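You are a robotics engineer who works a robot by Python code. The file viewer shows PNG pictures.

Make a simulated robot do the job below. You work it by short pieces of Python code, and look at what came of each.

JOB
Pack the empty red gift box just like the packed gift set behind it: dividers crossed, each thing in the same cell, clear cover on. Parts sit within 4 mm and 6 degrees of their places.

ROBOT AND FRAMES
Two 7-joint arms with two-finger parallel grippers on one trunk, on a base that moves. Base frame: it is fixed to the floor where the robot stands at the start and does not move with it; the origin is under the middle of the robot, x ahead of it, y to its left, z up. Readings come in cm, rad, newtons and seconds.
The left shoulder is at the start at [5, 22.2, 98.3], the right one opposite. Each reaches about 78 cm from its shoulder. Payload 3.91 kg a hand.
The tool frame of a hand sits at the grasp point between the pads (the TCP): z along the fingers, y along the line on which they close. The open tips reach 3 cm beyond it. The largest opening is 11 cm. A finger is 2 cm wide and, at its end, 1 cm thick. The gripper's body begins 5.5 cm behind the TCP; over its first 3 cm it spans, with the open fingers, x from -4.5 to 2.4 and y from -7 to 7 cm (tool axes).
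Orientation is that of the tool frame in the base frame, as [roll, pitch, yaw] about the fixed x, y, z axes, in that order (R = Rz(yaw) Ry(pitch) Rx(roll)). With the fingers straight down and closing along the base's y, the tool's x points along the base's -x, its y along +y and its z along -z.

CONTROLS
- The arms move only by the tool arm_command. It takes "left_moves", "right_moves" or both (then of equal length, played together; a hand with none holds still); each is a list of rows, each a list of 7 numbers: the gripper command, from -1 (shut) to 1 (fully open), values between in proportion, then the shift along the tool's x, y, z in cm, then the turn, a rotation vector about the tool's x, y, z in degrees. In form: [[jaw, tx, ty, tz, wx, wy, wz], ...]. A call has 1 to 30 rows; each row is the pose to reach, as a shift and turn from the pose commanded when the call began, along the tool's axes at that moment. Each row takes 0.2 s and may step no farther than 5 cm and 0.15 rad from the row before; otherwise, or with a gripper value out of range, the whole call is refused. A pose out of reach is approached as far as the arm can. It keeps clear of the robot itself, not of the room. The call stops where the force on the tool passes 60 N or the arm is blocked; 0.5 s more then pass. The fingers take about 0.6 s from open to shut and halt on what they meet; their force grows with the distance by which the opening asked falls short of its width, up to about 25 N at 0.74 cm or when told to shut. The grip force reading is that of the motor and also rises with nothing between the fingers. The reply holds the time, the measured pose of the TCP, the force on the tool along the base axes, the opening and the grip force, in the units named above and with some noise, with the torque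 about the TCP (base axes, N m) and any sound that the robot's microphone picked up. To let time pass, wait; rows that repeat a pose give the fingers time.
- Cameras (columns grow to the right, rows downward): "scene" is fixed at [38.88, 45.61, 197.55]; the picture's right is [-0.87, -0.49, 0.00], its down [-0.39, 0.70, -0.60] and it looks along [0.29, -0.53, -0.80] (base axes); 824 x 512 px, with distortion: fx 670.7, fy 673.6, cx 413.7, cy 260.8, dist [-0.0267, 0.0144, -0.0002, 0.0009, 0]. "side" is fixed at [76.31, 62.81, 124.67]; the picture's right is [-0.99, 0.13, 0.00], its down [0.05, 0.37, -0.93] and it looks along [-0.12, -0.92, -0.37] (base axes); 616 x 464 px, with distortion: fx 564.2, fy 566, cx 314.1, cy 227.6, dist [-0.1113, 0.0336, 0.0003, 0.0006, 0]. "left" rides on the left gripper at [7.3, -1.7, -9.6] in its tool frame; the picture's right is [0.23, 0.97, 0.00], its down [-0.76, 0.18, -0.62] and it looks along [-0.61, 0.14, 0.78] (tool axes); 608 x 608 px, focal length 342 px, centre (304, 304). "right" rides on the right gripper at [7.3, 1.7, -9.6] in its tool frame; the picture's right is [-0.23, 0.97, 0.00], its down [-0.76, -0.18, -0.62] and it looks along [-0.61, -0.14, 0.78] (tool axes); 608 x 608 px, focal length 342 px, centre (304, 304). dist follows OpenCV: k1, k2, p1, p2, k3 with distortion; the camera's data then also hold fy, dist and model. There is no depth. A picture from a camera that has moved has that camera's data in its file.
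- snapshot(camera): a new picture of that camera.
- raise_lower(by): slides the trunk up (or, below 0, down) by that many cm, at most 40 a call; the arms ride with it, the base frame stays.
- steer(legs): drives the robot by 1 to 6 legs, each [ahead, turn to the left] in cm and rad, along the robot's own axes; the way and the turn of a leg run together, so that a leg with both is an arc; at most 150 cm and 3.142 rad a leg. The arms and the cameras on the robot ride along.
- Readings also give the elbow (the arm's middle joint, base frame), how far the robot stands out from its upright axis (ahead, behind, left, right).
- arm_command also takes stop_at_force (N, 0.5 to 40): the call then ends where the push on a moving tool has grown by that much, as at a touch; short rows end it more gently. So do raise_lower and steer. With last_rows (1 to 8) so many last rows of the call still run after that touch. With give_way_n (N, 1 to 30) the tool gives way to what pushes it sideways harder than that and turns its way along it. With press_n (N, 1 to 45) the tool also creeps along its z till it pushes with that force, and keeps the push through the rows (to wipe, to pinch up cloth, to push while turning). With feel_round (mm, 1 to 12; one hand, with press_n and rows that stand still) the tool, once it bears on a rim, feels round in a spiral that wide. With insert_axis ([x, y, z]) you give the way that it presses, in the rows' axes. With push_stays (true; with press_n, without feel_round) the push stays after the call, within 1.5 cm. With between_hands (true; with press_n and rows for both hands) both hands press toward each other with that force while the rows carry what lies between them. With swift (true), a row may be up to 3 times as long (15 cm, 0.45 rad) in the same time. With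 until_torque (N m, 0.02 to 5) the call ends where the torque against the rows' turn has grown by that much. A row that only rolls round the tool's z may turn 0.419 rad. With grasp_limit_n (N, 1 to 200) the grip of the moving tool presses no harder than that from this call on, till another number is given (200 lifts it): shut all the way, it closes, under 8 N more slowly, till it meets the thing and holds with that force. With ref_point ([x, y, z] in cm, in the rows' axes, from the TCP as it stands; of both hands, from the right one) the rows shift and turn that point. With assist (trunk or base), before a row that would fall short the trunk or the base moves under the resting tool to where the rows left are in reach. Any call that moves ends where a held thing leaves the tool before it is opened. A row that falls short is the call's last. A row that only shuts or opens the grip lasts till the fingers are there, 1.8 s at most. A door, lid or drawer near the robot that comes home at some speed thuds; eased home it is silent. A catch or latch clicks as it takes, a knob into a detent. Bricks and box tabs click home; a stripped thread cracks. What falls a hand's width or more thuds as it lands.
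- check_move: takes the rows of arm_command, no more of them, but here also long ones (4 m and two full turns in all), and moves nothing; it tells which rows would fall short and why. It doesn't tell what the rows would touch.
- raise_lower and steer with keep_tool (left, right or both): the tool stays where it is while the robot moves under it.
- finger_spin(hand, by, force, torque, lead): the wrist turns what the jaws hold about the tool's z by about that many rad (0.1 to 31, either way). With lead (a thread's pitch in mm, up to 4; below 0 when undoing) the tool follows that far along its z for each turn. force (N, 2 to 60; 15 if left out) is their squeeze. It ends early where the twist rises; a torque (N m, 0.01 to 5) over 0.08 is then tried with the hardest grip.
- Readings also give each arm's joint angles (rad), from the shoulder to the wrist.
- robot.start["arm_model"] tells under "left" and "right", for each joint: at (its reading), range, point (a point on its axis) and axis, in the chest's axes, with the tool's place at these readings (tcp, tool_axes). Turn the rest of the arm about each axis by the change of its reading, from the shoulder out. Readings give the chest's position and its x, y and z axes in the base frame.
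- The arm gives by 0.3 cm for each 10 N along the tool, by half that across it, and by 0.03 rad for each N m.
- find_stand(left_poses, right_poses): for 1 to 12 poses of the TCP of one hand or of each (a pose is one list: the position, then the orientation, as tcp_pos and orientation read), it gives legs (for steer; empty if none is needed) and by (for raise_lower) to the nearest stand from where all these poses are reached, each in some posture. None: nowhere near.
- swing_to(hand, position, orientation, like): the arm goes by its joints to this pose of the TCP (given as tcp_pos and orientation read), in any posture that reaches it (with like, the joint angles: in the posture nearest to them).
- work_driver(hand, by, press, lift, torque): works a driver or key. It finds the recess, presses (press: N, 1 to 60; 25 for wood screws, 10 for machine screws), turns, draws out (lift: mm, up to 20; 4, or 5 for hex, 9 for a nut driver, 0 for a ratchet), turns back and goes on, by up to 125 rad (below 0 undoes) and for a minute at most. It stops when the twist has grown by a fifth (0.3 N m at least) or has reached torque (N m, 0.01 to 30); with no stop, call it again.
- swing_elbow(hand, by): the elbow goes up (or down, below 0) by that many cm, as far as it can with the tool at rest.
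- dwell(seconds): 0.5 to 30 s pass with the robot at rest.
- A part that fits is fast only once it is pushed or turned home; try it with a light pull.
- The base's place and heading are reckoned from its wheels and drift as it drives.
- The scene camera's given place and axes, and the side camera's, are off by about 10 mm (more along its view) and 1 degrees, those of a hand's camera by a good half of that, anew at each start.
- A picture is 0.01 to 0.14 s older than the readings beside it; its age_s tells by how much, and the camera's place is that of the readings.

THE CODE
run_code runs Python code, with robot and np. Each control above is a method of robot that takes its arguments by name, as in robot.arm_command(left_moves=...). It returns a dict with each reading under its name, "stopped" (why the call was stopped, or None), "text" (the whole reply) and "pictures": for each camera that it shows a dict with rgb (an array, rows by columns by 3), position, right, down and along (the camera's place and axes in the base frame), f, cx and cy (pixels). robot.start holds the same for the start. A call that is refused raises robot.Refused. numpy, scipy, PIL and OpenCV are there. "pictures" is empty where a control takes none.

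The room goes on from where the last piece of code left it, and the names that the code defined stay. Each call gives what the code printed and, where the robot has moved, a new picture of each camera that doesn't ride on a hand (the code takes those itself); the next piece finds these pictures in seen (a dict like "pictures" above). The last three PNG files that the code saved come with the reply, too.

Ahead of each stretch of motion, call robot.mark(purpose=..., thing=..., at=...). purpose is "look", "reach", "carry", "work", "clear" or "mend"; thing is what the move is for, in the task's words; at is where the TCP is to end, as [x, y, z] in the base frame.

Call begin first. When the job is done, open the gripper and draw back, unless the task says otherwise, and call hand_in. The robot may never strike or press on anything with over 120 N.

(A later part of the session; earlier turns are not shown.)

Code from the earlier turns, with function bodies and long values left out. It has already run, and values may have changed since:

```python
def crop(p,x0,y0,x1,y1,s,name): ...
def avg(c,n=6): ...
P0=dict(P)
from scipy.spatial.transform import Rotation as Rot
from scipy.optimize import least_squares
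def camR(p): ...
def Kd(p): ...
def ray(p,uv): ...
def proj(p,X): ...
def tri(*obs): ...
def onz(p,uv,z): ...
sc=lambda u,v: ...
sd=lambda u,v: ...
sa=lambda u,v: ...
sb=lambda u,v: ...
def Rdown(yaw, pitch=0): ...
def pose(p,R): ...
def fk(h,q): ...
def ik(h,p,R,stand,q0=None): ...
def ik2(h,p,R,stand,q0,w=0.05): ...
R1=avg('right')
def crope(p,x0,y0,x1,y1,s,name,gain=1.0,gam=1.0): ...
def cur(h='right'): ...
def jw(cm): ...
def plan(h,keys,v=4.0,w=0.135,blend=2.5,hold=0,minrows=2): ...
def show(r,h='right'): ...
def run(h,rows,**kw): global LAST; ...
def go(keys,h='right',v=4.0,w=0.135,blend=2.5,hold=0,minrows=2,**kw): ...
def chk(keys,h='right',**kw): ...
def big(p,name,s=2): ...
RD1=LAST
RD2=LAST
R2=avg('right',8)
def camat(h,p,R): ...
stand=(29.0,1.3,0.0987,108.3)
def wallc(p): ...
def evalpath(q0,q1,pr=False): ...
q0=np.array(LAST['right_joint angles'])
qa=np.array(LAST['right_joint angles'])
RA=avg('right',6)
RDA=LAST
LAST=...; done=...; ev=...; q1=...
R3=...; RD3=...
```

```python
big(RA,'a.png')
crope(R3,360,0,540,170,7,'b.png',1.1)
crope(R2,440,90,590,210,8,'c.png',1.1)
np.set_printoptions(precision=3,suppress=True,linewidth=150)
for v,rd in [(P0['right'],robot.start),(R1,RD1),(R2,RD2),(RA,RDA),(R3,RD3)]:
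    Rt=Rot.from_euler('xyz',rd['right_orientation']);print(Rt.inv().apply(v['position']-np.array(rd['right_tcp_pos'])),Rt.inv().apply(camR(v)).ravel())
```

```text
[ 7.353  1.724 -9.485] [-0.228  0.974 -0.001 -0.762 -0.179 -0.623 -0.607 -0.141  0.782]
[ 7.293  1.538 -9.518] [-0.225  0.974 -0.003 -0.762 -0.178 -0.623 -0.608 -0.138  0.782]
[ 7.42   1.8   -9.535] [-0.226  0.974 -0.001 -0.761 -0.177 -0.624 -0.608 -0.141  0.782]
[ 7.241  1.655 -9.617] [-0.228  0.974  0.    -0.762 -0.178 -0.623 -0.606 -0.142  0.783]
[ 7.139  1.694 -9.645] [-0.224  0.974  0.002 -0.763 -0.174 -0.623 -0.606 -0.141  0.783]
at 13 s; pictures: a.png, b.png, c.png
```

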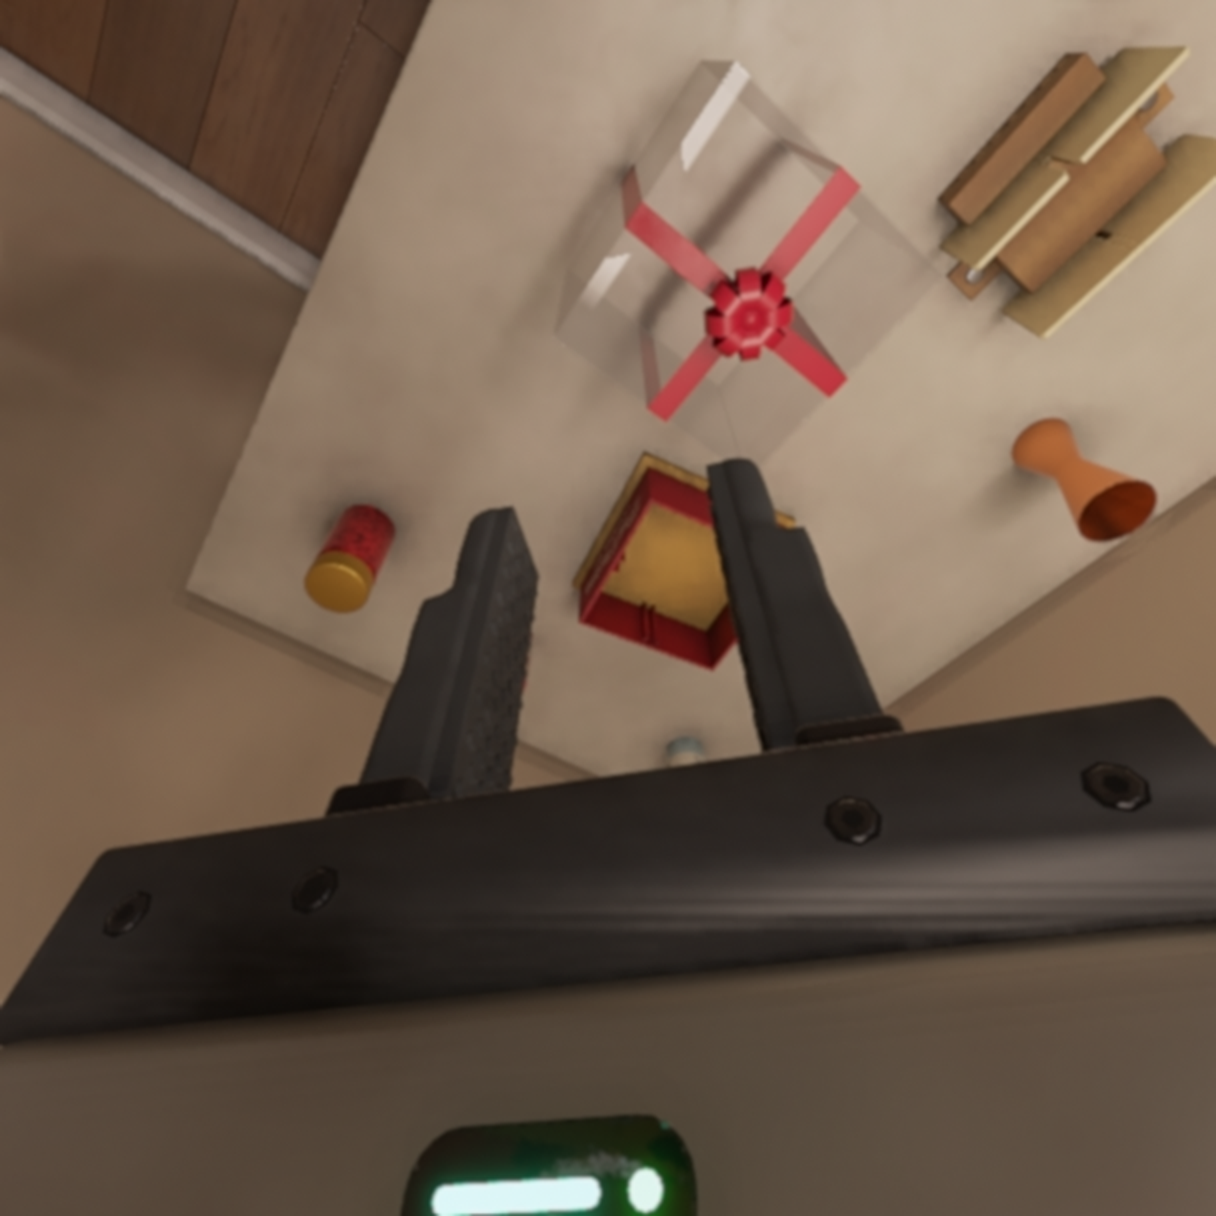

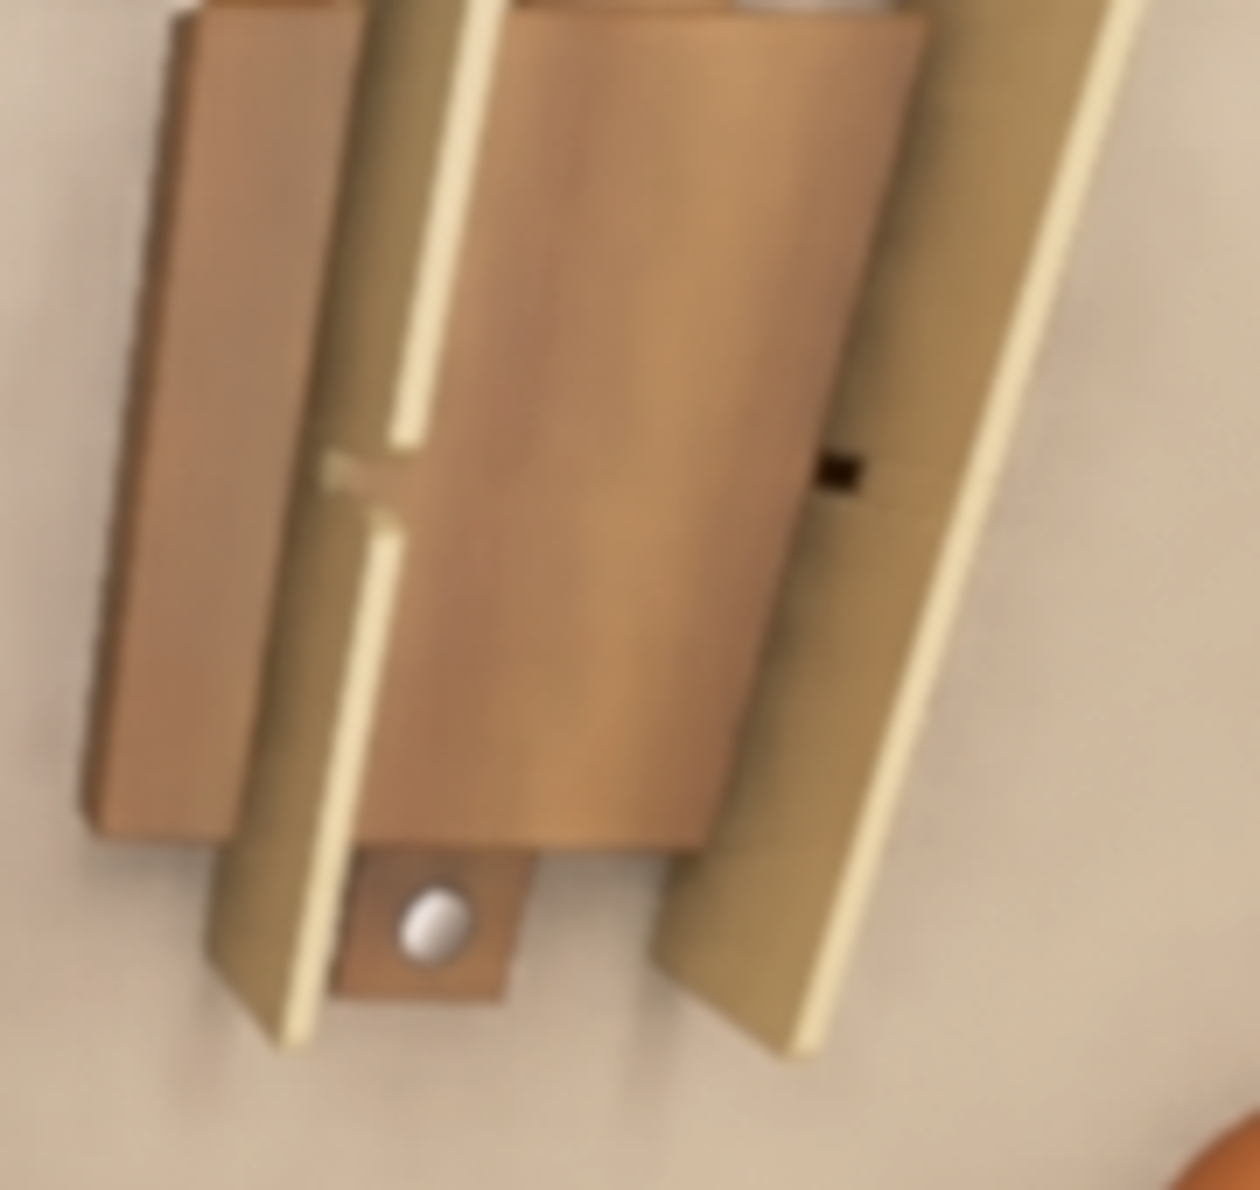

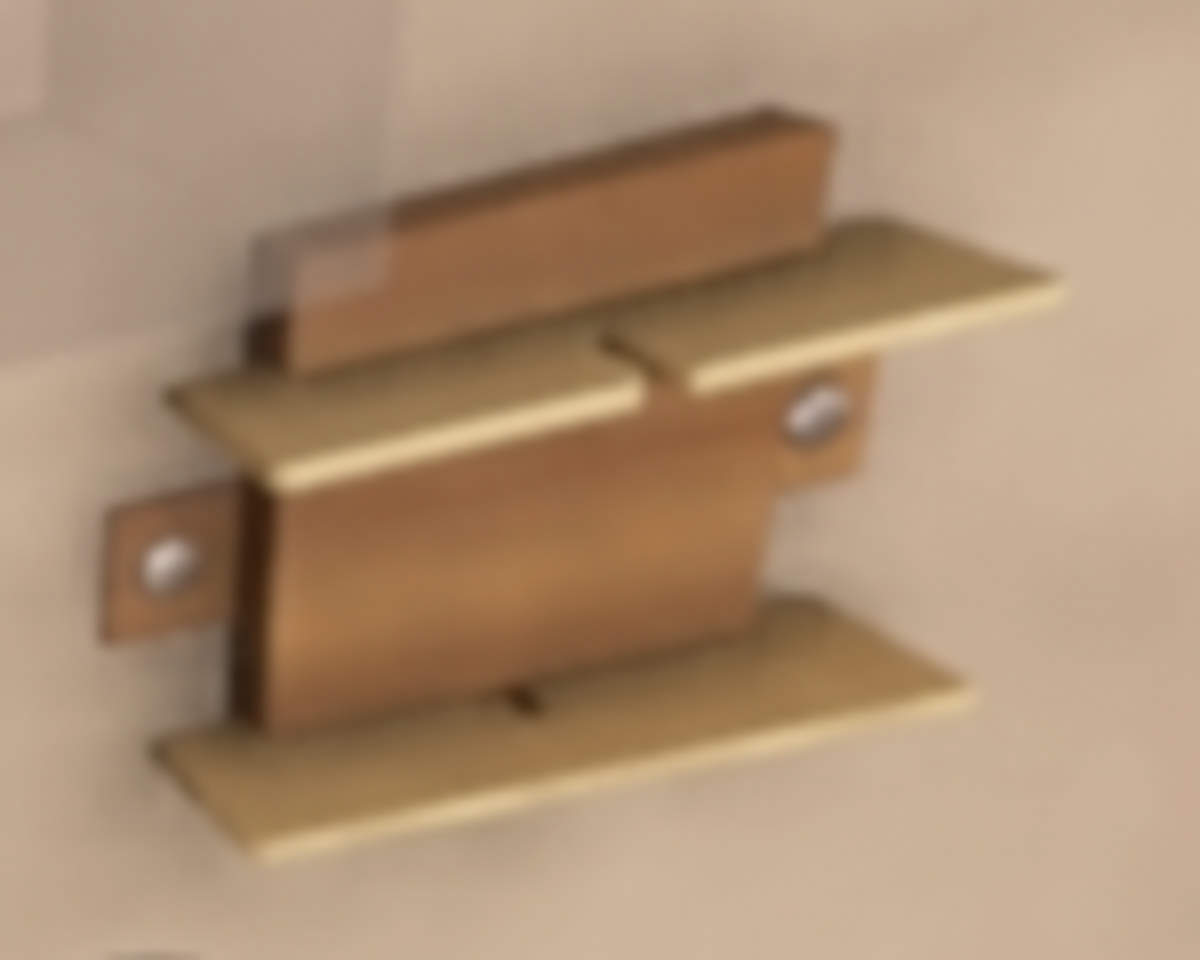

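```python
C0=camat('right',[0,0,0],Rot.identity()); CT=np.array([7.3,1.7,-9.6]); CR=camR(C0)
def tcp_of(v):
    Rt=Rot.from_matrix(camR(v).T@CR); return np.array(v['position'])-Rt.apply(CT),Rt
def fix(v,d):
    p,Rt=tcp_of(v) if 'T' not in v else v['T']; M=Rt.apply(Rot.from_rotvec(d[3:6]).apply(CR))
    o=dict(v);o.update(position=p+Rt.apply(CT+d[:3]),right=M[0],down=M[1],along=M[2],T=(p,Rt));return o
def pj(p,X):
    c=(np.atleast_2d(X)-p['position'])@camR(p).T
    if 'dist' in p: return proj(p,X)
    return c[:,:2]/c[:,2:]*p['f']+[p['cx'],p['cy']]
h2=lambda u,v:(u/2,v/2)
def cr(x0,y0,s): return lambda u,v:(x0+u/s,y0+v/s)
c1=cr(180,135,7);c2=cr(440,90,8);c3=cr(360,0,7)
V={'R1':R1,'R2':R2,'RA':RA,'R3':R3}
OB={'R1':dict(B=c1(130,597),A=c1(503,1139),D=c1(1104,915),plC=c1(838,128),sm=h2(983,373),Um=h2(1026,353),Wm=h2(1015,461),bow=h2(946,175),rYm=h2(744,215),rYp=h2(1123,116),rXp=h2(917,349),rose=h2(196,494),tonic=h2(350,778)),
'R2':dict(B=h2(435,372),A=h2(520,513),D=h2(665,455),plC=h2(601,265),rYm=h2(710,171),rYp=h2(991,99),rXp=h2(849,281),bow=h2(860,140),sm=c2(170,563),sp=c2(817,413),Um=c2(280,478),Up=c2(1062,288),Us=c2(667,390),Wm=c2(257,852),Wp=c2(972,697),rose=h2(272,411),tonic=h2(387,677),jar=h2(194,101)),
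'RA':dict(B=h2(579,622),A=h2(713,670),plC=h2(646,455),rXm=h2(634,215),rYp=h2(851,176),rXp=h2(839,387),rYm=h2(657,413),bow=h2(752,318),Up=h2(1186,49),Um=h2(976,268),Us=h2(1074,166),Wm=h2(1046,335),jar=h2(337,587),jig=h2(1117,510)),
'R3':dict(sm=c3(436,926),Um=c3(293,1048),Wm=c3(803,1055),Us=c3(397,487),rYp=h2(532,401),rXm=h2(386,545),rXp=h2(691,552),rYm=h2(544,660))}
FING=[(11,1,1,h2(883,428)),(11,-1,1,h2(360,539)),(4,1,1,h2(708,466)),(4,-1,1,h2(512,507)),(11,-1,-1,h2(397,603)),(4,-1,-1,h2(539,575)),(11,1,-1,h2(883,512))]
def BA(V,OB,fw=1.0):
    names=sorted({k for o in OB.values() for k in o if sum(k in q for q in OB.values())>1})
    X0=np.array([tri(*[(V[v],OB[v][k]) for v in OB if k in OB[v]])[0] for k in names])
    def f(x):
        d=x[:6];X=x[9:].reshape(-1,3);r=[]
        for v in OB:
            c=fix(V[v],d)
            for k,uv in OB[v].items():
                if k in names: r+=list(pj(c,X[names.index(k)])[0]-uv)
        c=fix(C0,d)
        for w,sy,sx,uv in FING: r+=list(fw*(pj(c,[sx*x[6],sy*(w/2+x[8]),x[7]])[0]-uv))
        return np.r_[r,d[:3]/0.5*0.5,d[3:]/0.01*0.5,(x[6]-1)*3,(x[7]-3)*3,x[8]*3]
    s=least_squares(f,np.r_[np.zeros(6),1,3,0,X0.ravel()],loss='soft_l1')
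    cov=np.linalg.inv(s.jac.T@s.jac)*0.25
    print('d',s.x[:3],np.degrees(s.x[3:6]),'sd',np.sqrt(np.diag(cov))[:3],np.degrees(np.sqrt(np.diag(cov))[3:6]),'fing',s.x[6:9],'rms',np.sqrt(np.mean(s.fun**2)),'max',np.abs(s.fun).max())
    return s.x[:6],dict(zip(names,s.x[9:].reshape(-1,3))),s
DC,PT,s=BA(V,OB)
for k in PT: print(k,PT[k])
print(s.fun[-23:])
DC2,_,_=BA(V,OB,0)
```

```text
d [ 0.329 -0.079 -0.227] [ 0.185 -0.164  0.215] sd [0.044 0.028 0.168] [0.079 0.086 0.094] fing [0.946 3.033 0.107] rms 0.4363086383078735 max 1.5025856534099091
A [ 86.02  -33.006  83.728]
B [ 74.938 -36.207  83.8  ]
D [ 83.08  -21.886  83.164]
Um [74.676 -4.088 83.964]
Up [73.628  6.75  83.762]
Us [74.119  1.315 84.068]
Wm [80.517 -3.412 84.152]
bow [ 64.952 -12.681  92.612]
jar [ 59.614 -43.546  85.643]
plC [ 71.13  -24.812  78.671]
rXm [ 58.868 -13.35   91.066]
rXp [ 70.948 -12.207  91.078]
rYm [ 65.445 -18.795  91.077]
rYp [64.344 -6.744 91.048]
rose [ 74.624 -45.446  87.946]
sm [77.55  -3.534 78.95 ]
tonic [ 97.076 -45.994  88.175]
[ 0.219  0.256  0.741 -0.194 -0.196 -0.2    0.015 -0.072 -0.014  0.613 -0.587  0.926 -0.28  -1.06   0.329 -0.079 -0.227  0.161 -0.143  0.188 -0.163
  0.1    0.32 ]
d [ 0.541  0.202 -0.008] [ 0.24  -0.111  1.108] sd [0.105 0.106 0.5  ] [0.102 0.1   0.26 ] fing [1. 3. 0.] rms 0.35399486271841213 max 1.1617733491675892
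at 13 s; pictures: none, as the robot has not moved
```

```python
def now(n=8):
    global VIEW
    VIEW=avg('right',n); return VIEW
_cur=cur
def cur(h='right'):
    if h=='right': return tcp_of(robot.snapshot(camera='right')['pictures']['right'])
    return _cur(h)
def yawof(R): M=R.as_matrix(); return np.degrees(np.arctan2(-M[0,1],M[1,1]))
def where():
    p,R=cur();print('TCP',p,'yaw %.2f'%yawof(R),'z',R.as_matrix()[:,2]); return p,R
robot.mark(purpose='reach',thing='divider with the slot on top',at=[74.1,1.3,84.8])
go([([73.6,0.9,97],Rdown(-82),jw(2.6)),([74.13,1.32,89.5],Rdown(-84.47),jw(2.6))])
where();R4=now();big(R4,'r.png')
```

```text
t 14.4 stop None | tcp [74.13, 1.74, 89.51] yaw -84.43 z [0.001, 0.011, -1.0] F [0.1, -0.6, 0.2] T [0.03, 0.01, -0.03] open 2.55 grip 0.1 elbow [65.57, -26.38, 107.75] q [1.543, 0.36, -1.538, 1.604, -1.595, 1.585, -0.326]
  >> right joints allow a turn about the tool's z of: [3.316, -2.618]
TCP [74.063  1.659 89.595] yaw -84.48 z [ 0.     0.002 -1.   ]
at 14 s; pictures: scene, side, r.png
```

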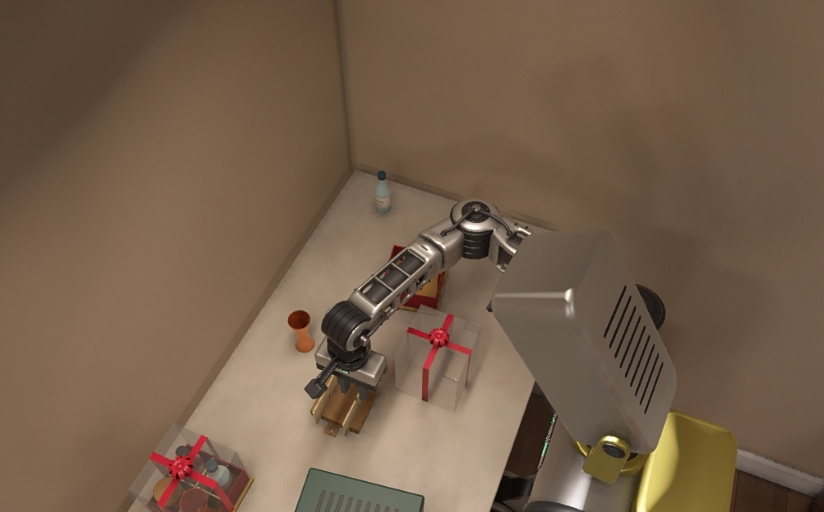

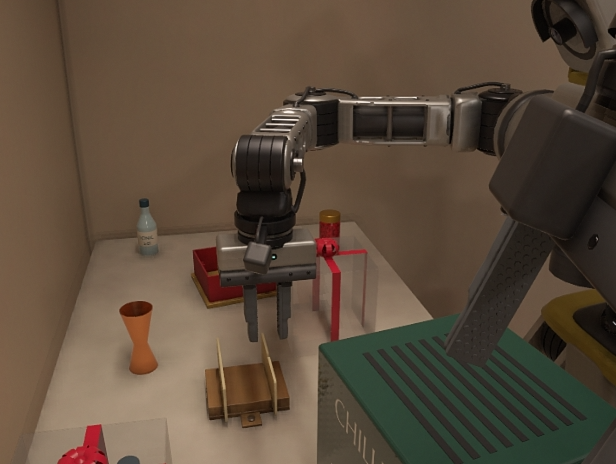

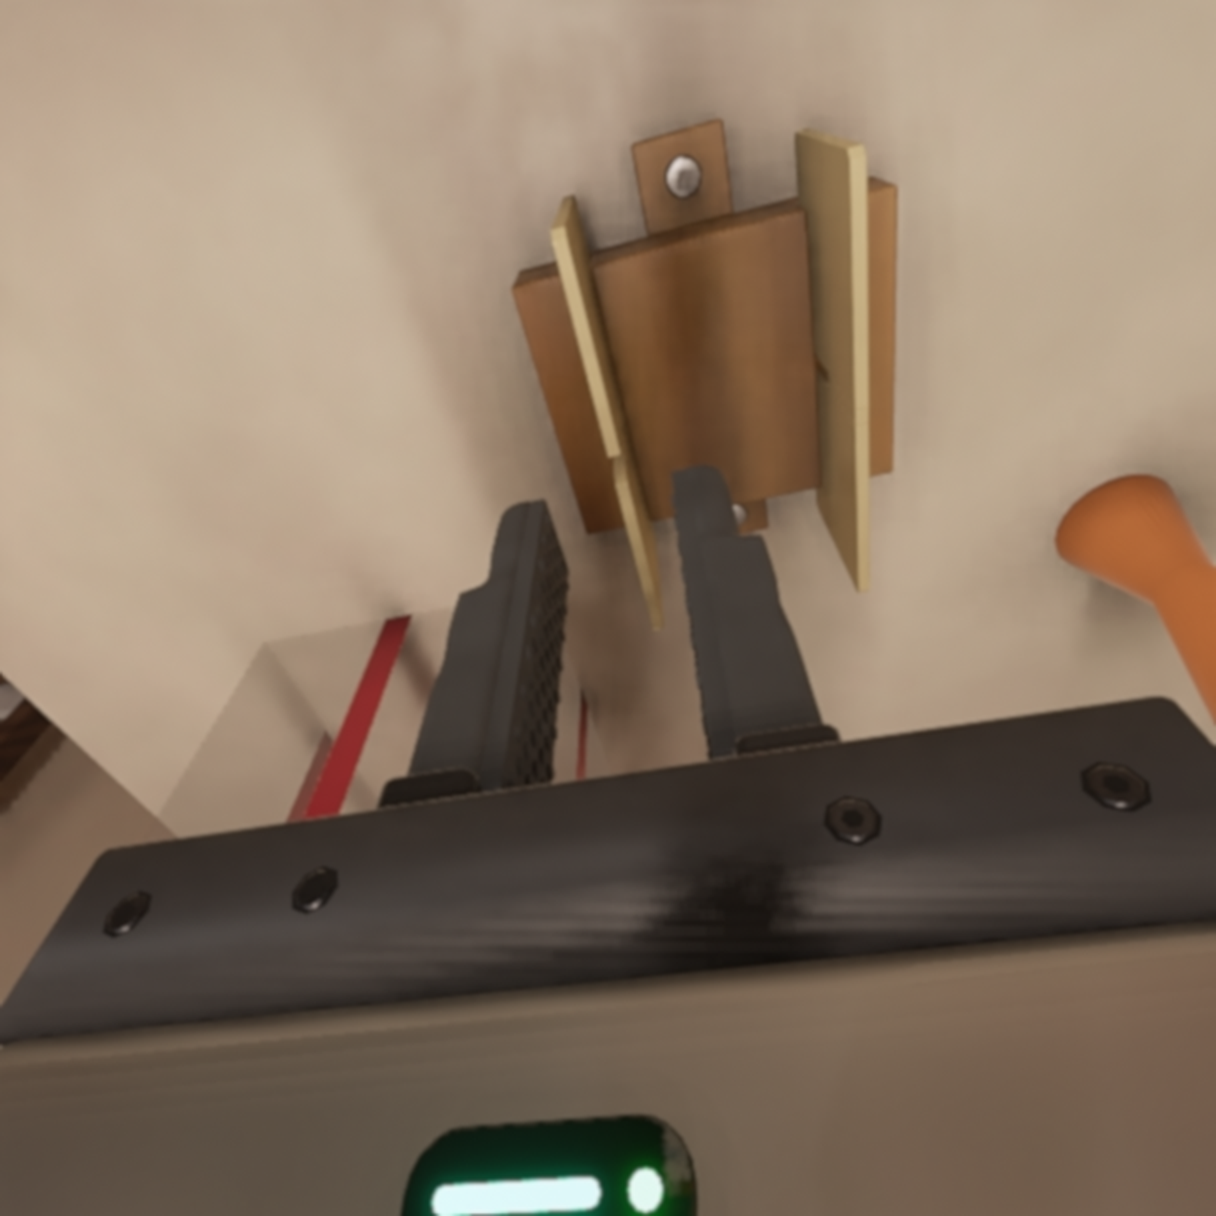

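```python
crope(R4,245,50,465,200,6,'a.png',1.1);crope(R4,245,190,465,330,6,'b.png',1.1)
crope(R1,470,110,608,240,8,'c.png',1.1)
```

```text
at 14 s; pictures: a.png, b.png, c.png
```

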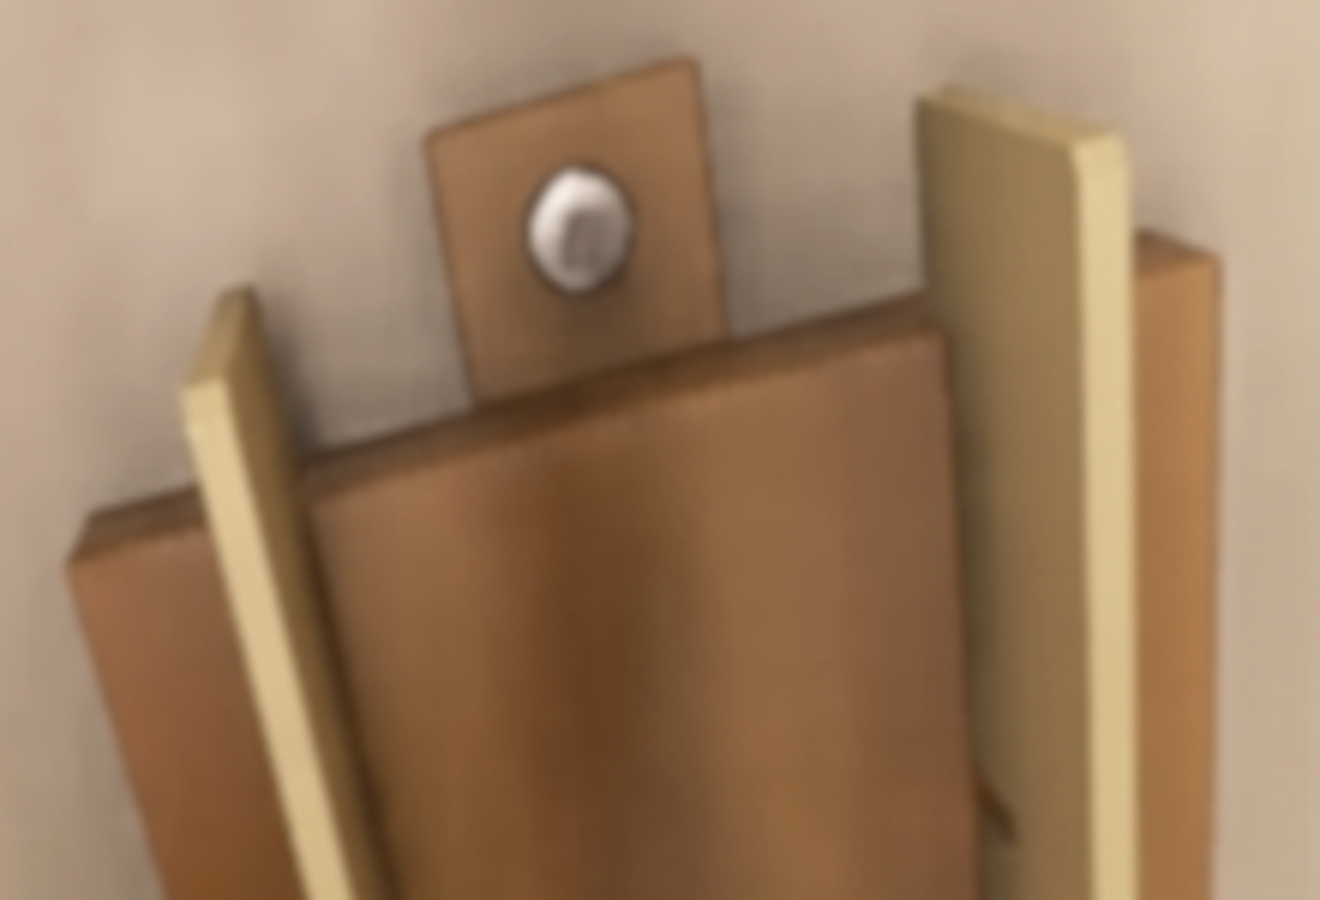

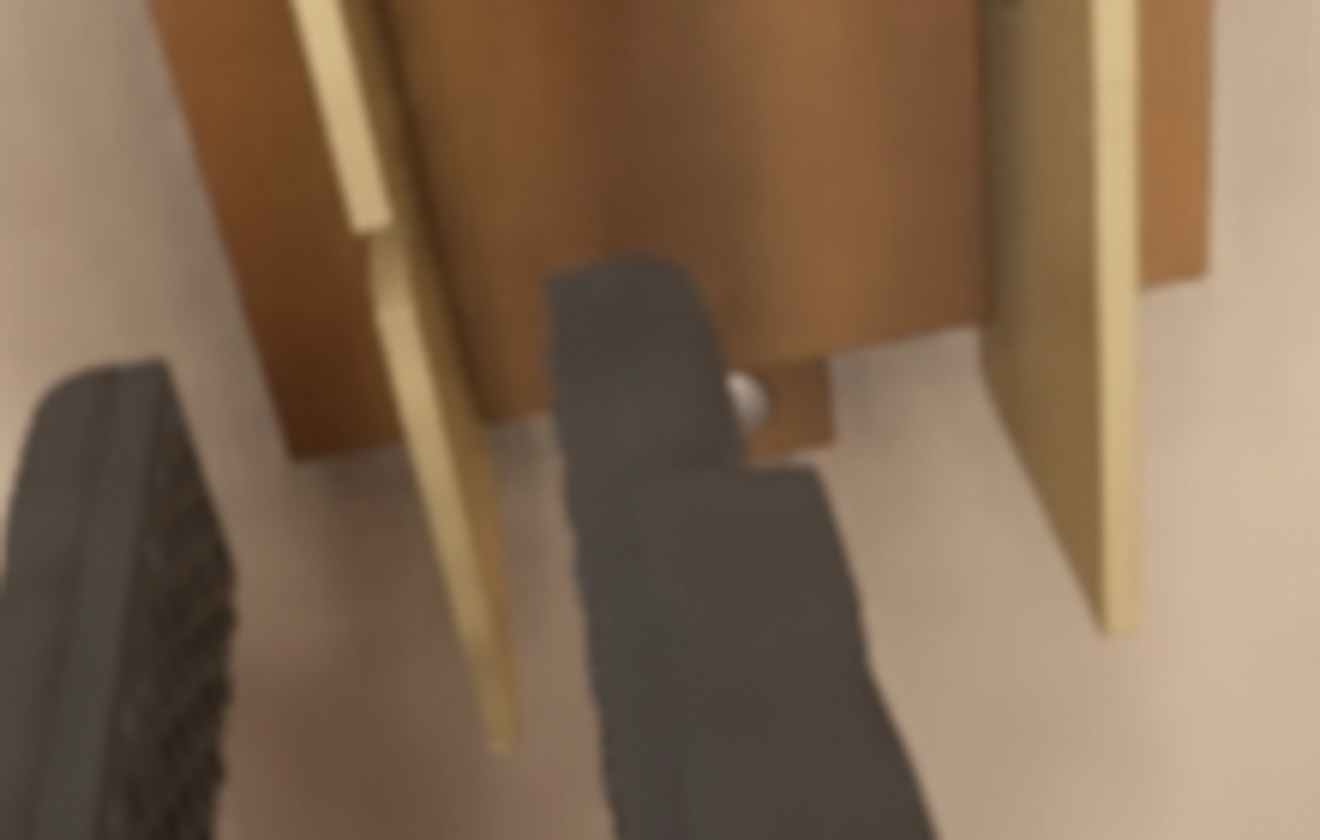

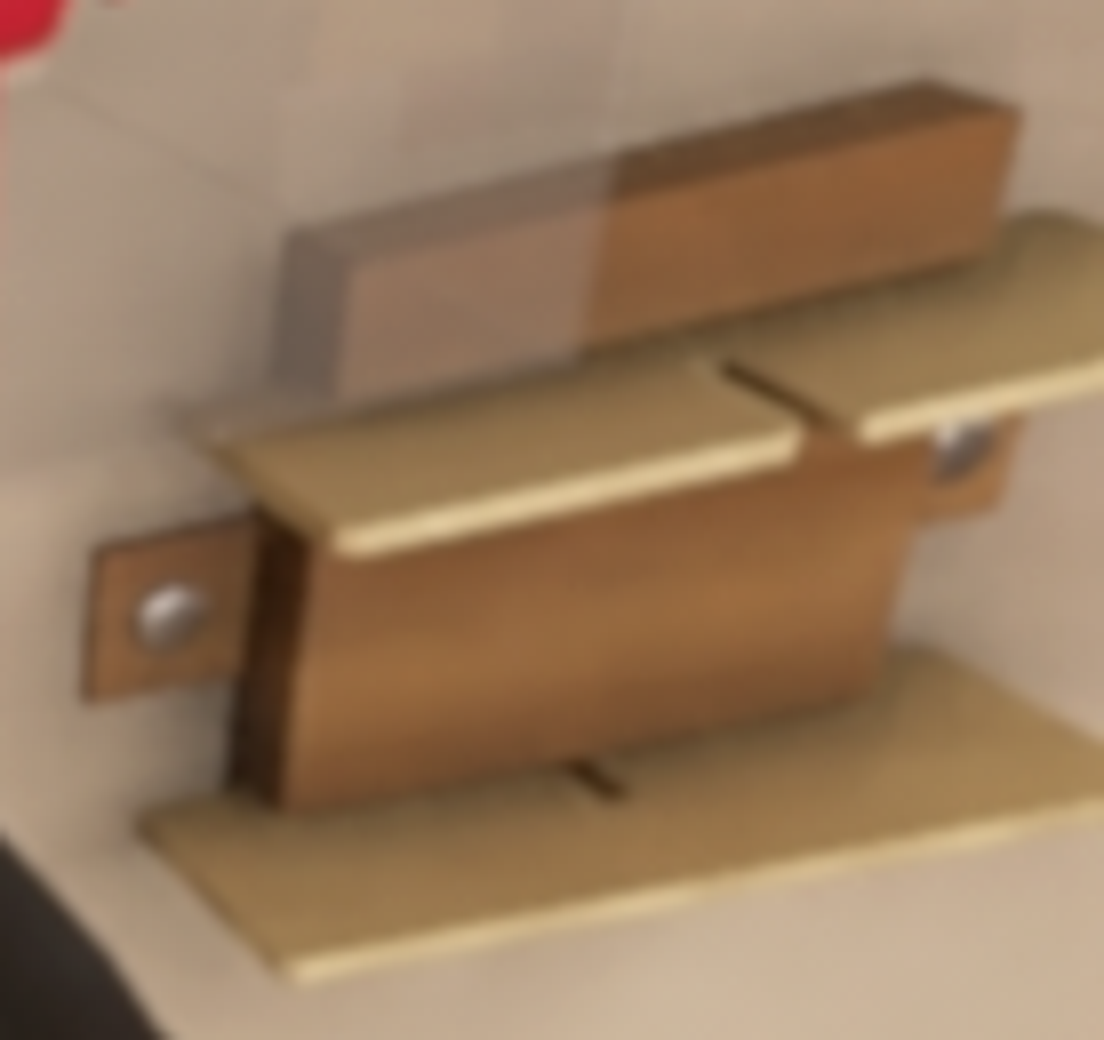

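```python
a=cr(245,50,6);b=cr(245,190,6);c4=cr(470,110,8)
V['R4']=R4
OB['R4']=dict(sp=a(580,230),Up=a(203,383),Wp=a(1098,138),kNp=a(68,565),kFp=a(1221,260),Um=b(504,750),Wm=b(1118,635),kNm=b(292,462),kFm=b(1209,274),Us=b(384,266),tmF=b(835,443),rYpb=h2(399,617))
OB['R3'].update(kNm=c3(97,838),kNp=c3(198,8),tmF=c3(505,1003),tmN=c3(328,1000),rYpb=h2(556,300))
OB['R2'].update(kNp=c2(836,130),kNm=c2(297,255),tmF=c2(102,645),tmN=c2(108,510))
OB['R1'].update(sm=c4(172,617),Um=c4(340,545),Us=c4(830,440),Wm=c4(290,975),kNp=c4(1021,112),kNm=c4(348,262),tmF=c4(84,703),tmN=c4(93,550))
OB['RA'].update(kNm=h2(963,223),kNp=h2(1102,70))
FING+= [(2.6,1,1,b(547,277)),(2.6,-1,1,b(164,357)),(2.6,-1,-1,b(236,575))]
DC,PT,s=BA(V,OB)
for k in PT: print(k,PT[k])
print(s.fun[-29:])
DC2,_,_=BA(V,OB,0)
c=fix(R4,DC);p,R=c['T']
for k in ['Up','Us','Um','Wp','Wm']: print(k,R.inv().apply(PT[k]-p),R.inv().apply(onz(c,OB['R4'][k],PT['Us'][2])-p))
```

```text
d [ 0.189 -0.04  -0.234] [ 0.558  0.258 -0.086] sd [0.035 0.019 0.163] [0.053 0.062 0.075] fing [0.947 2.981 0.072] rms 1.3194509421702196 max 8.860795695091156
A [ 86.366 -33.277  82.948]
B [ 75.152 -36.628  83.033]
D [ 82.689 -22.009  83.47 ]
Um [74.635 -4.076 83.411]
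Up [73.454  6.928 83.085]
Us [74.068  1.401 83.434]
Wm [80.612 -3.356 83.414]
Wp [79.566  7.573 83.033]
bow [ 64.875 -12.74   92.319]
jar [ 59.566 -44.166  85.074]
kNm [72.522 -2.789 79.586]
kNp [71.712  5.083 79.56 ]
plC [ 71.153 -25.055  77.878]
rXm [ 58.761 -13.451  90.936]
rXp [ 70.89  -12.268  90.816]
rYm [ 65.401 -18.904  90.859]
rYp [64.22  -6.824 90.811]
rYpb [64.08  -6.9   77.661]
rose [ 74.721 -45.683  87.855]
sm [77.502 -3.519 78.32 ]
sp [76.488  6.951 77.877]
tmF [78.88  -4.35  77.871]
tmN [76.484 -4.66  78.02 ]
tonic [ 97.075 -45.984  88.13 ]
[ 0.524  1.019  0.514 -1.414 -0.691  0.022  0.335 -0.8   -0.364 -0.066 -0.423  0.743 -0.142  0.21   0.175  0.298 -0.189 -0.008 -0.509 -0.332  0.189
 -0.04  -0.234  0.487  0.225 -0.075 -0.159 -0.056  0.216]
d [ 0.147  0.014 -0.378] [ 0.662  0.23  -0.144] sd [0.071 0.1   0.544] [0.076 0.086 0.206] fing [1. 3. 0.] rms 1.2893213565883053 max 8.671651537410185
Up [ 5.291 -0.102  6.52 ] [ 5.343 -0.078  6.172]
Us [-0.269 -0.023  6.161] [-0.251 -0.04   6.161]
Um [-5.775  0.014  6.174] [-5.73  -0.015  6.151]
Wp [5.345 6.043 6.576] [5.398 5.933 6.175]
Wm [-5.634  6.032  6.173] [-5.598  6.013  6.154]
at 14 s; pictures: none, as the robot has not moved
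```

```python
for v in OB:
    c=fix(V[v],DC);print(v,{k:tuple(np.round(pj(c,PT[k])[0]-uv,1).tolist()) for k,uv in OB[v].items() if k in PT})
for v,rd in [(R1,RD1),(R2,RD2),(RA,RDA),(R3,RD3),(R4,LAST)]:
    p,R=tcp_of(v);Rm=Rot.from_euler('xyz',rd['right_orientation'])
    a,b,_=fk('right',np.array(rd['right_joint angles']));Bm=np.array(rd['chest axes']).T
    print(p,np.array(rd['right_tcp_pos'])-p,(Rm*R.inv()).as_rotvec(),'fk',Bm@a+rd['chest position']-p,(Rot.from_matrix(Bm@b)*R.inv()).as_rotvec(),rd['chest position'],rd['robot x, y, heading'])
print(LAST['text'])
```

```text
R1 {'B': (-0.1, -1.0), 'A': (-0.4, -0.8), 'D': (-0.4, 0.0), 'plC': (-0.4, 0.4), 'sm': (-0.3, 0.2), 'Um': (0.3, -0.5), 'Wm': (0.1, -0.3), 'bow': (0.0, -0.6), 'rYm': (-0.4, -0.8), 'rYp': (0.1, 0.1), 'rXp': (0.1, -0.2), 'rose': (-0.6, -0.5), 'tonic': (-0.3, -0.1), 'Us': (-0.0, -0.5), 'kNp': (0.1, -0.2), 'kNm': (0.1, 0.5), 'tmF': (-0.5, 0.3), 'tmN': (0.0, 0.1)}
R2 {'B': (0.1, 0.5), 'A': (0.4, 0.2), 'D': (0.5, -0.1), 'plC': (0.6, -0.2), 'rYm': (1.4, 1.6), 'rYp': (0.5, 0.3), 'rXp': (0.5, 0.5), 'bow': (0.1, 1.1), 'sm': (0.5, 0.6), 'sp': (-0.1, 0.2), 'Um': (0.2, -0.2), 'Up': (0.5, -0.6), 'Us': (0.4, -0.5), 'Wm': (0.7, 0.0), 'Wp': (0.0, -0.2), 'rose': (0.8, 0.7), 'tonic': (0.3, 0.1), 'jar': (0.2, 0.3), 'kNp': (0.4, -0.5), 'kNm': (0.1, 0.4), 'tmF': (0.3, 0.3), 'tmN': (-0.0, 0.0)}
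RA {'B': (0.4, 0.4), 'A': (0.3, 0.5), 'plC': (-0.2, -0.1), 'rXm': (0.1, 0.7), 'rYp': (-0.7, 1.6), 'rXp': (-0.4, 1.5), 'rYm': (-0.1, 1.2), 'bow': (-0.1, 0.0), 'Up': (-0.1, -0.0), 'Um': (-0.5, 1.1), 'Us': (-0.3, 1.9), 'Wm': (-1.3, 1.6), 'jar': (-0.7, -0.1), 'kNm': (-7.6, -8.5), 'kNp': (-8.9, -7.3)}
R3 {'sm': (-0.6, -0.1), 'Um': (-0.2, -0.9), 'Wm': (-0.1, -1.5), 'Us': (-0.1, -1.1), 'rYp': (-0.5, -0.9), 'rXm': (-0.5, -0.4), 'rXp': (-0.3, -0.6), 'rYm': (-0.5, -0.5), 'kNm': (-0.0, -0.8), 'kNp': (1.0, -1.0), 'tmF': (-0.7, -1.0), 'tmN': (-0.1, -0.0), 'rYpb': (-0.6, -0.7)}
R4 {'sp': (-0.1, -0.0), 'Up': (0.3, 0.1), 'Wp': (0.1, 0.0), 'kNp': (1.5, 1.4), 'Um': (0.6, 0.2), 'Wm': (0.2, 0.2), 'kNm': (0.5, 0.7), 'Us': (0.4, 0.3), 'tmF': (0.2, 0.3), 'rYpb': (0.7, 0.4)}
[ 68.552 -23.656 108.214] [-0.122  0.136  0.006] [-0.001  0.01  -0.002] fk [-0.202  0.05  -0.011] [ 0.002  0.009 -0.001] [28.97, 1.3, 98.31] [29.17, 1.21, 0.103]
[ 68.641 -23.685 118.154] [ 0.029 -0.085 -0.014] [ 0.001  0.01  -0.001] fk [0.067 0.134 0.048] [ 0.003  0.009 -0.   ] [29.29, 1.35, 108.33] [29.2, 1.43, 0.097]
[ 60.161 -16.014 112.937] [-0.071  0.144 -0.087] [0.007 0.006 0.001] fk [-0.023  0.102 -0.114] [0.007 0.008 0.001] [29.24, 1.33, 108.2] [29.2, 1.43, 0.097]
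[ 67.041  -5.179 104.004] [-0.061  0.239 -0.114] [ 0.009 -0.001 -0.003] fk [-0.055  0.312 -0.113] [0.009 0.001 0.002] [29.14, 1.35, 108.81] [29.2, 1.43, 0.097]
[74.063  1.659 89.595] [ 0.067  0.081 -0.085] [ 0.009 -0.     0.001] fk [-0.045  0.016  0.017] [ 0.008 -0.001  0.001] [29.09, 1.28, 108.71] [29.19, 1.43, 0.097]
t: 14.4
left_tcp_pos: [66.19, 46.07, 111.97]
left_orientation: [3.139, 0.348, 2.964]
left_contact_force: [-0.7, 0.8, 0.3]
left_ft_torque: [-0.02, 0.02, -0.01]
left_opening: 11.0
left_grip_force: 0.0
left_joint angles: [1.974, 1.326, -1.316, 1.681, -1.428, 1.854, -3.012]
left_elbow: [37.15, 52.76, 112.48]
right_tcp_pos: [74.13, 1.74, 89.51]
right_orientation: [3.14, -0.011, 1.668]
right_contact_force: [0.1, -0.6, 0.2]
right_ft_torque: [0.03, 0.01, -0.03]
right_opening: 2.55
right_grip_force: 0.1
right_joint angles: [1.543, 0.36, -1.538, 1.604, -1.595, 1.585, -0.326]
right_elbow: [65.57, -26.38, 107.75]
right joints allow a turn about the tool's z of: [3.316, -2.618]
trunk travel left (down, up): [-33.1, 15.2]
robot x, y, heading: [29.19, 1.43, 0.097]
stands out: [50.4, 29.3, 56.5, 36.6]
chest position: [29.09, 1.28, 108.71]
chest axes: [[0.9951, 0.0986, 0.0], [-0.0986, 0.9951, 0.0], [0.0, 0.0, 1.0]]
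at 14 s; pictures: none, as the robot has not moved
```

```python
Ms=[Rot.from_matrix(Rot.from_euler('xyz',rd['right_orientation']).inv().apply(camR(v)).T) for v,rd in [(P0['right'],robot.start),(R1,RD1),(R2,RD2),(RA,RDA),(R3,RD3),(R4,LAST)]]
CR=Rot.concatenate(Ms).mean().as_matrix().T; print(CR)
al=CR[2]; rt=np.array([al[1],-al[0],0]);rt/=np.linalg.norm(rt); CR=np.array([rt,np.cross(al,rt),al]);print(CR)
C0=dict(position=CT,right=CR[0],down=CR[1],along=CR[2],f=342.4,cx=304.,cy=304.)
del OB['RA']['kNm'],OB['RA']['kNp']
DC,PT,s=BA(V,OB)
for k in PT: print(k,PT[k])
print(s.fun[-29:])
DC2,_,_=BA(V,OB,0)
c=fix(R4,DC);p,R=c['T'];where()
for k in ['Up','Us','Um','Wp','Wm']: print(k,R.inv().apply(PT[k]-p),onz(c,OB['R4'][k],PT['Us'][2]))
for v in OB:
    c=fix(V[v],DC);print(v,{k:tuple(np.round(pj(c,PT[k])[0]-uv,1).tolist()) for k,uv in OB[v].items() if k in PT})
```

```text
[[-0.227  0.974 -0.001]
 [-0.762 -0.178 -0.623]
 [-0.607 -0.141  0.782]]
[[-0.226  0.974  0.   ]
 [-0.762 -0.177 -0.623]
 [-0.607 -0.141  0.782]]
d [ 0.301 -0.01  -0.123] [0.53  0.198 0.063] sd [0.035 0.02  0.163] [0.054 0.062 0.076] fing [0.95  2.983 0.065] rms 0.5665629288262929 max 1.662157243484188
A [ 86.292 -33.302  82.837]
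B [ 75.055 -36.621  82.927]
D [ 82.657 -22.02   83.314]
Um [74.639 -4.029 83.256]
Up [73.482  7.011 82.901]
Us [74.084  1.467 83.27 ]
Wm [80.633 -3.32  83.261]
Wp [79.615  7.649 82.842]
bow [ 64.83  -12.694  92.175]
jar [ 59.446 -44.106  84.972]
kNm [72.5   -2.738 79.369]
kNp [71.7    5.176 79.3  ]
plC [ 71.091 -25.033  77.757]
rXm [ 58.719 -13.38   90.78 ]
rXp [ 70.867 -12.228  90.65 ]
rYm [ 65.349 -18.868  90.699]
rYp [64.192 -6.753 90.641]
rYpb [64.065 -6.808 77.534]
rose [ 74.583 -45.672  87.753]
sm [77.522 -3.476 78.152]
sp [76.523  7.029 77.686]
tmF [78.894 -4.313 77.708]
tmN [76.499 -4.616 77.85 ]
tonic [ 96.953 -46.042  88.031]
[ 0.745  0.898  0.356 -1.307 -0.816  0.022  0.281 -0.758 -0.275 -0.084 -0.314  0.698 -0.014  0.103 -0.002  0.319 -0.211  0.018 -0.386 -0.385  0.301
 -0.01  -0.123  0.462  0.173  0.055 -0.151 -0.05   0.196]
d [ 0.205  0.024 -0.245] [ 0.625  0.207 -0.046] sd [0.071 0.1   0.515] [0.076 0.086 0.203] fing [ 1.  3. -0.] rms 0.5328474960482495 max 1.868344983448111
TCP [74.068  1.751 89.525] yaw -84.54 z [ 0.002  0.011 -1.   ]
Up [ 5.218 -0.1    6.683] [73.491  7.075 83.27 ]
Us [-0.354 -0.027  6.251] [74.055  1.486 83.27 ]
Um [-5.877  0.002  6.204] [74.595 -3.993 83.27 ]
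Wp [5.269 6.066 6.758] [79.493  7.695 83.27 ]
Wm [-5.743  6.036  6.216] [80.612 -3.296 83.27 ]
R1 {'B': (-0.1, -0.9), 'A': (-0.3, -0.7), 'D': (-0.4, 0.0), 'plC': (-0.4, 0.4), 'sm': (-0.3, 0.2), 'Um': (0.3, -0.5), 'Wm': (0.1, -0.2), 'bow': (0.1, -0.4), 'rYm': (-0.4, -0.6), 'rYp': (0.1, 0.2), 'rXp': (0.1, -0.1), 'rose': (-0.5, -0.5), 'tonic': (-0.2, -0.1), 'Us': (0.0, -0.5), 'kNp': (-0.2, -0.8), 'kNm': (-0.1, 0.1), 'tmF': (-0.5, 0.4), 'tmN': (-0.0, 0.2)}
R2 {'B': (0.1, 0.5), 'A': (0.4, 0.3), 'D': (0.5, -0.1), 'plC': (0.6, -0.2), 'rYm': (1.4, 1.7), 'rYp': (0.6, 0.3), 'rXp': (0.6, 0.5), 'bow': (0.2, 1.1), 'sm': (0.5, 0.6), 'sp': (-0.0, 0.1), 'Um': (0.2, -0.2), 'Up': (0.5, -0.7), 'Us': (0.5, -0.5), 'Wm': (0.8, 0.1), 'Wp': (0.0, -0.3), 'rose': (0.7, 0.7), 'tonic': (0.3, 0.1), 'jar': (0.2, 0.3), 'kNp': (0.3, -1.0), 'kNm': (-0.0, 0.1), 'tmF': (0.3, 0.3), 'tmN': (0.0, 0.1)}
RA {'B': (0.3, 0.4), 'A': (0.2, 0.4), 'plC': (-0.3, -0.2), 'rXm': (0.1, 0.6), 'rYp': (-0.8, 1.3), 'rXp': (-0.5, 1.3), 'rYm': (-0.2, 1.1), 'bow': (-0.3, -0.1), 'Up': (-0.2, -0.5), 'Um': (-0.5, 0.9), 'Us': (-0.2, 1.6), 'Wm': (-1.3, 1.5), 'jar': (-0.8, -0.1)}
R3 {'sm': (-0.6, -0.2), 'Um': (-0.3, -0.8), 'Wm': (-0.2, -1.5), 'Us': (-0.3, -1.1), 'rYp': (-0.7, -0.9), 'rXm': (-0.4, -0.4), 'rXp': (-0.4, -0.7), 'rYm': (-0.5, -0.5), 'kNm': (-0.6, -0.9), 'kNp': (0.2, -1.3), 'tmF': (-0.8, -1.0), 'tmN': (-0.2, -0.1), 'rYpb': (-0.7, -0.8)}
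R4 {'sp': (-0.1, -0.0), 'Up': (0.6, 0.2), 'Wp': (0.1, 0.0), 'kNp': (1.3, 0.9), 'Um': (0.8, 0.2), 'Wm': (0.3, 0.2), 'kNm': (0.3, 0.4), 'Us': (0.6, 0.3), 'tmF': (0.2, 0.3), 'rYpb': (0.8, 0.5)}
at 14 s; pictures: none, as the robot has not moved
```

```python
LEV=[['Up','Um','Us','Wp','Wm'],['sm','sp'],['rXm','rXp','rYm','rYp'],['A','B','C','D'],['kNm','kNp'],['tmF','tmN']]
def pert(v,e):
    p,R=v['T'] if 'T' in v else tcp_of(v); o=dict(v);o['T']=(p+e[:3],Rot.from_rotvec(e[3:])*R);return o
def BA(V,OB,fw=1.0,sp=0.07,sr=0.0015,ff=False):
    names=sorted({k for o in OB.values() for k in o if sum(k in q for q in OB.values())>1}); vs=list(OB);nv=len(vs)
    X0=np.array([tri(*[(V[v],OB[v][k]) for v in OB if k in OB[v]])[0] for k in names])
    VV={v:dict(V[v],T=V[v].get('T',tcp_of(V[v]))) for v in vs}
    idx={v:[names.index(k) for k in OB[v] if k in names] for v in vs};uvs={v:np.array([OB[v][k] for k in OB[v] if k in names]) for v in vs}
    def f(x):
        d=x[:6];E=x[10:10+6*nv].reshape(-1,6);X=x[10+6*nv:].reshape(-1,3);r=[]
        for i,v in enumerate(vs):
            c=fix(pert(VV[v],E[i]),d);c['f']=342.4+x[9];r+=list((pj(c,X[idx[v]])-uvs[v]).ravel()/0.35)
        c=fix(C0,d);c['f']=342.4+x[9]
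        for w,sy,sx,uv in FING: r+=list(fw*(pj(c,[sx*x[6],sy*(w/2+x[8]),x[7]])[0]-uv)/0.5)
        for g in LEV:
            z=np.array([X[names.index(k),2] for k in g if k in names]); r+=list((z-z.mean())/0.03)
        return np.r_[r,(E[:,:3]/sp).ravel(),(E[:,3:]/sr).ravel(),d[:3]/0.4,d[3:]/0.01,(x[6]-1)/.1,(x[7]-3)/.1,x[8]/.1,x[9]/(5 if ff else .01)]
    s=least_squares(f,np.r_[np.zeros(6),1,3,0,0,np.zeros(6*nv),X0.ravel()],loss='soft_l1',f_scale=2,x_scale='jac')
    cov=np.linalg.inv(s.jac.T@s.jac)
    print('d',s.x[:3],np.degrees(s.x[3:6]),'sd',np.sqrt(np.diag(cov))[:3],np.degrees(np.sqrt(np.diag(cov))[3:6]),'fing,f',s.x[6:10],'rms',np.sqrt(np.mean(s.fun**2)),'max',np.abs(s.fun).max())
    E=dict(zip(vs,s.x[10:10+6*nv].reshape(-1,6)))
    return s.x[:6],dict(zip(names,s.x[10+6*nv:].reshape(-1,3))),E
DC,PT,E=BA(V,OB)
for k in PT: print(k,PT[k])
for v in E: print(v,E[v][:3],E[v][3:]*1000)
BA(V,OB,0);BA(V,OB,ff=True)
c=fix(pert(R4,E['R4']),DC);p,R=c['T']
for k in ['Up','Us','Um','Wp','Wm']: print(k,R.inv().apply(PT[k]-p))
```

```text
d [ 0.313 -0.055 -0.11 ] [0.271 0.152 0.18 ] sd [0.044 0.033 0.108] [0.096 0.128 0.118] fing,f [ 0.949  3.005  0.067 -0.   ] rms 0.8264768036120715 max 3.6083199716553542
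A [ 85.96  -33.05   83.333]
B [ 74.884 -36.325  83.333]
D [ 82.675 -21.899  83.331]
Um [74.671 -3.95  83.42 ]
Up [73.566  6.968 83.34 ]
Us [74.125  1.518 83.464]
Wm [80.623 -3.271 83.438]
Wp [79.527  7.591 83.396]
bow [ 64.82  -12.663  92.409]
jar [ 59.48  -43.76   85.195]
kNm [72.553 -2.638 79.607]
kNp [71.773  5.206 79.624]
plC [ 71.003 -24.845  78.247]
rXm [ 58.731 -13.329  90.669]
rXp [ 70.886 -12.138  90.674]
rYm [ 65.353 -18.777  90.674]
rYp [64.229 -6.646 90.681]
rYpb [64.193 -6.681 77.686]
rose [ 74.498 -45.465  87.774]
sm [77.553 -3.342 78.264]
sp [76.557  6.985 78.258]
tmF [78.894 -4.218 77.976]
tmN [76.526 -4.478 77.975]
tonic [ 96.816 -45.895  88.038]
R1 [-0.043  0.019  0.001] [ 0.365 -1.192 -0.486]
R2 [ 0.065  0.032 -0.016] [0.305 0.246 1.212]
RA [-0.042 -0.04   0.061] [ 0.092 -0.868 -0.743]
R3 [-0.027  0.088 -0.025] [ 1.022  1.25  -0.203]
R4 [ 0.052 -0.11  -0.016] [0.256 0.749 0.62 ]
d [ 0.106 -0.091 -0.023] [ 0.376  0.198 -0.177] sd [0.144 0.18  0.4  ] [0.117 0.14  0.416] fing,f [ 1.  3. -0. -0.] rms 0.7765417595335401 max 3.604406664431151
d [ 0.292 -0.049 -0.085] [0.306 0.154 0.197] sd [0.059 0.035 0.118] [0.117 0.128 0.122] fing,f [ 0.948  3.003  0.067 -0.722] rms 0.8262779211649696 max 3.640256586279845
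Up [ 5.285 -0.053  6.229]
Us [-0.192 -0.018  6.043]
Um [-5.686  0.001  6.023]
Wp [5.335 5.941 6.186]
Wm [-5.581  5.991  6.018]
at 14 s; pictures: none, as the robot has not moved
```

```python
def cur(h='right'):
    p1,R1_=_cur(h)
    if h!='right': return p1,R1_
    p2,R2_=tcp_of(robot.snapshot(camera='right')['pictures']['right'])
    return 0.65*p2+0.35*p1,Rot.concatenate([R1_,R2_]).mean([0.35,0.65])
def now(n=8):
    v=avg('right',n); v['T']=cur(); return v
robot.mark(purpose='reach',thing='divider with the slot on top',at=[74.12,1.52,84.2])
go([([74.12,1.55,84.2],Rdown(-84.25),jw(1.6))],v=2.5)
where();R5=now()
c=fix(R5,DC);crope(R5,245,30,485,400,3,'a.png',1.1)
print(pj(c,[PT['Up'],PT['Wp'],PT['sp'],PT['Wm']]))
```

```text
t 15.9 stop None | tcp [74.16, 1.41, 84.32] yaw -84.37 z [0.002, 0.002, -1.0] F [1.3, 0.2, 1.0] T [0.01, -0.03, -0.03] open 1.54 grip 0.0 elbow [65.4, -26.3, 105.24] q [1.459, 0.36, -1.599, 1.592, -1.681, 1.504, -0.333]
  >> right joints allow a turn about the tool's z of: [3.316, -2.618]
TCP [74.106  1.419 84.373] yaw -84.48 z [ 0.004  0.003 -1.   ]
[[266.419 136.639]
 [484.781  78.359]
 [351.33   95.207]
 [464.776 358.236]]
at 16 s; pictures: scene, side, a.png
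```

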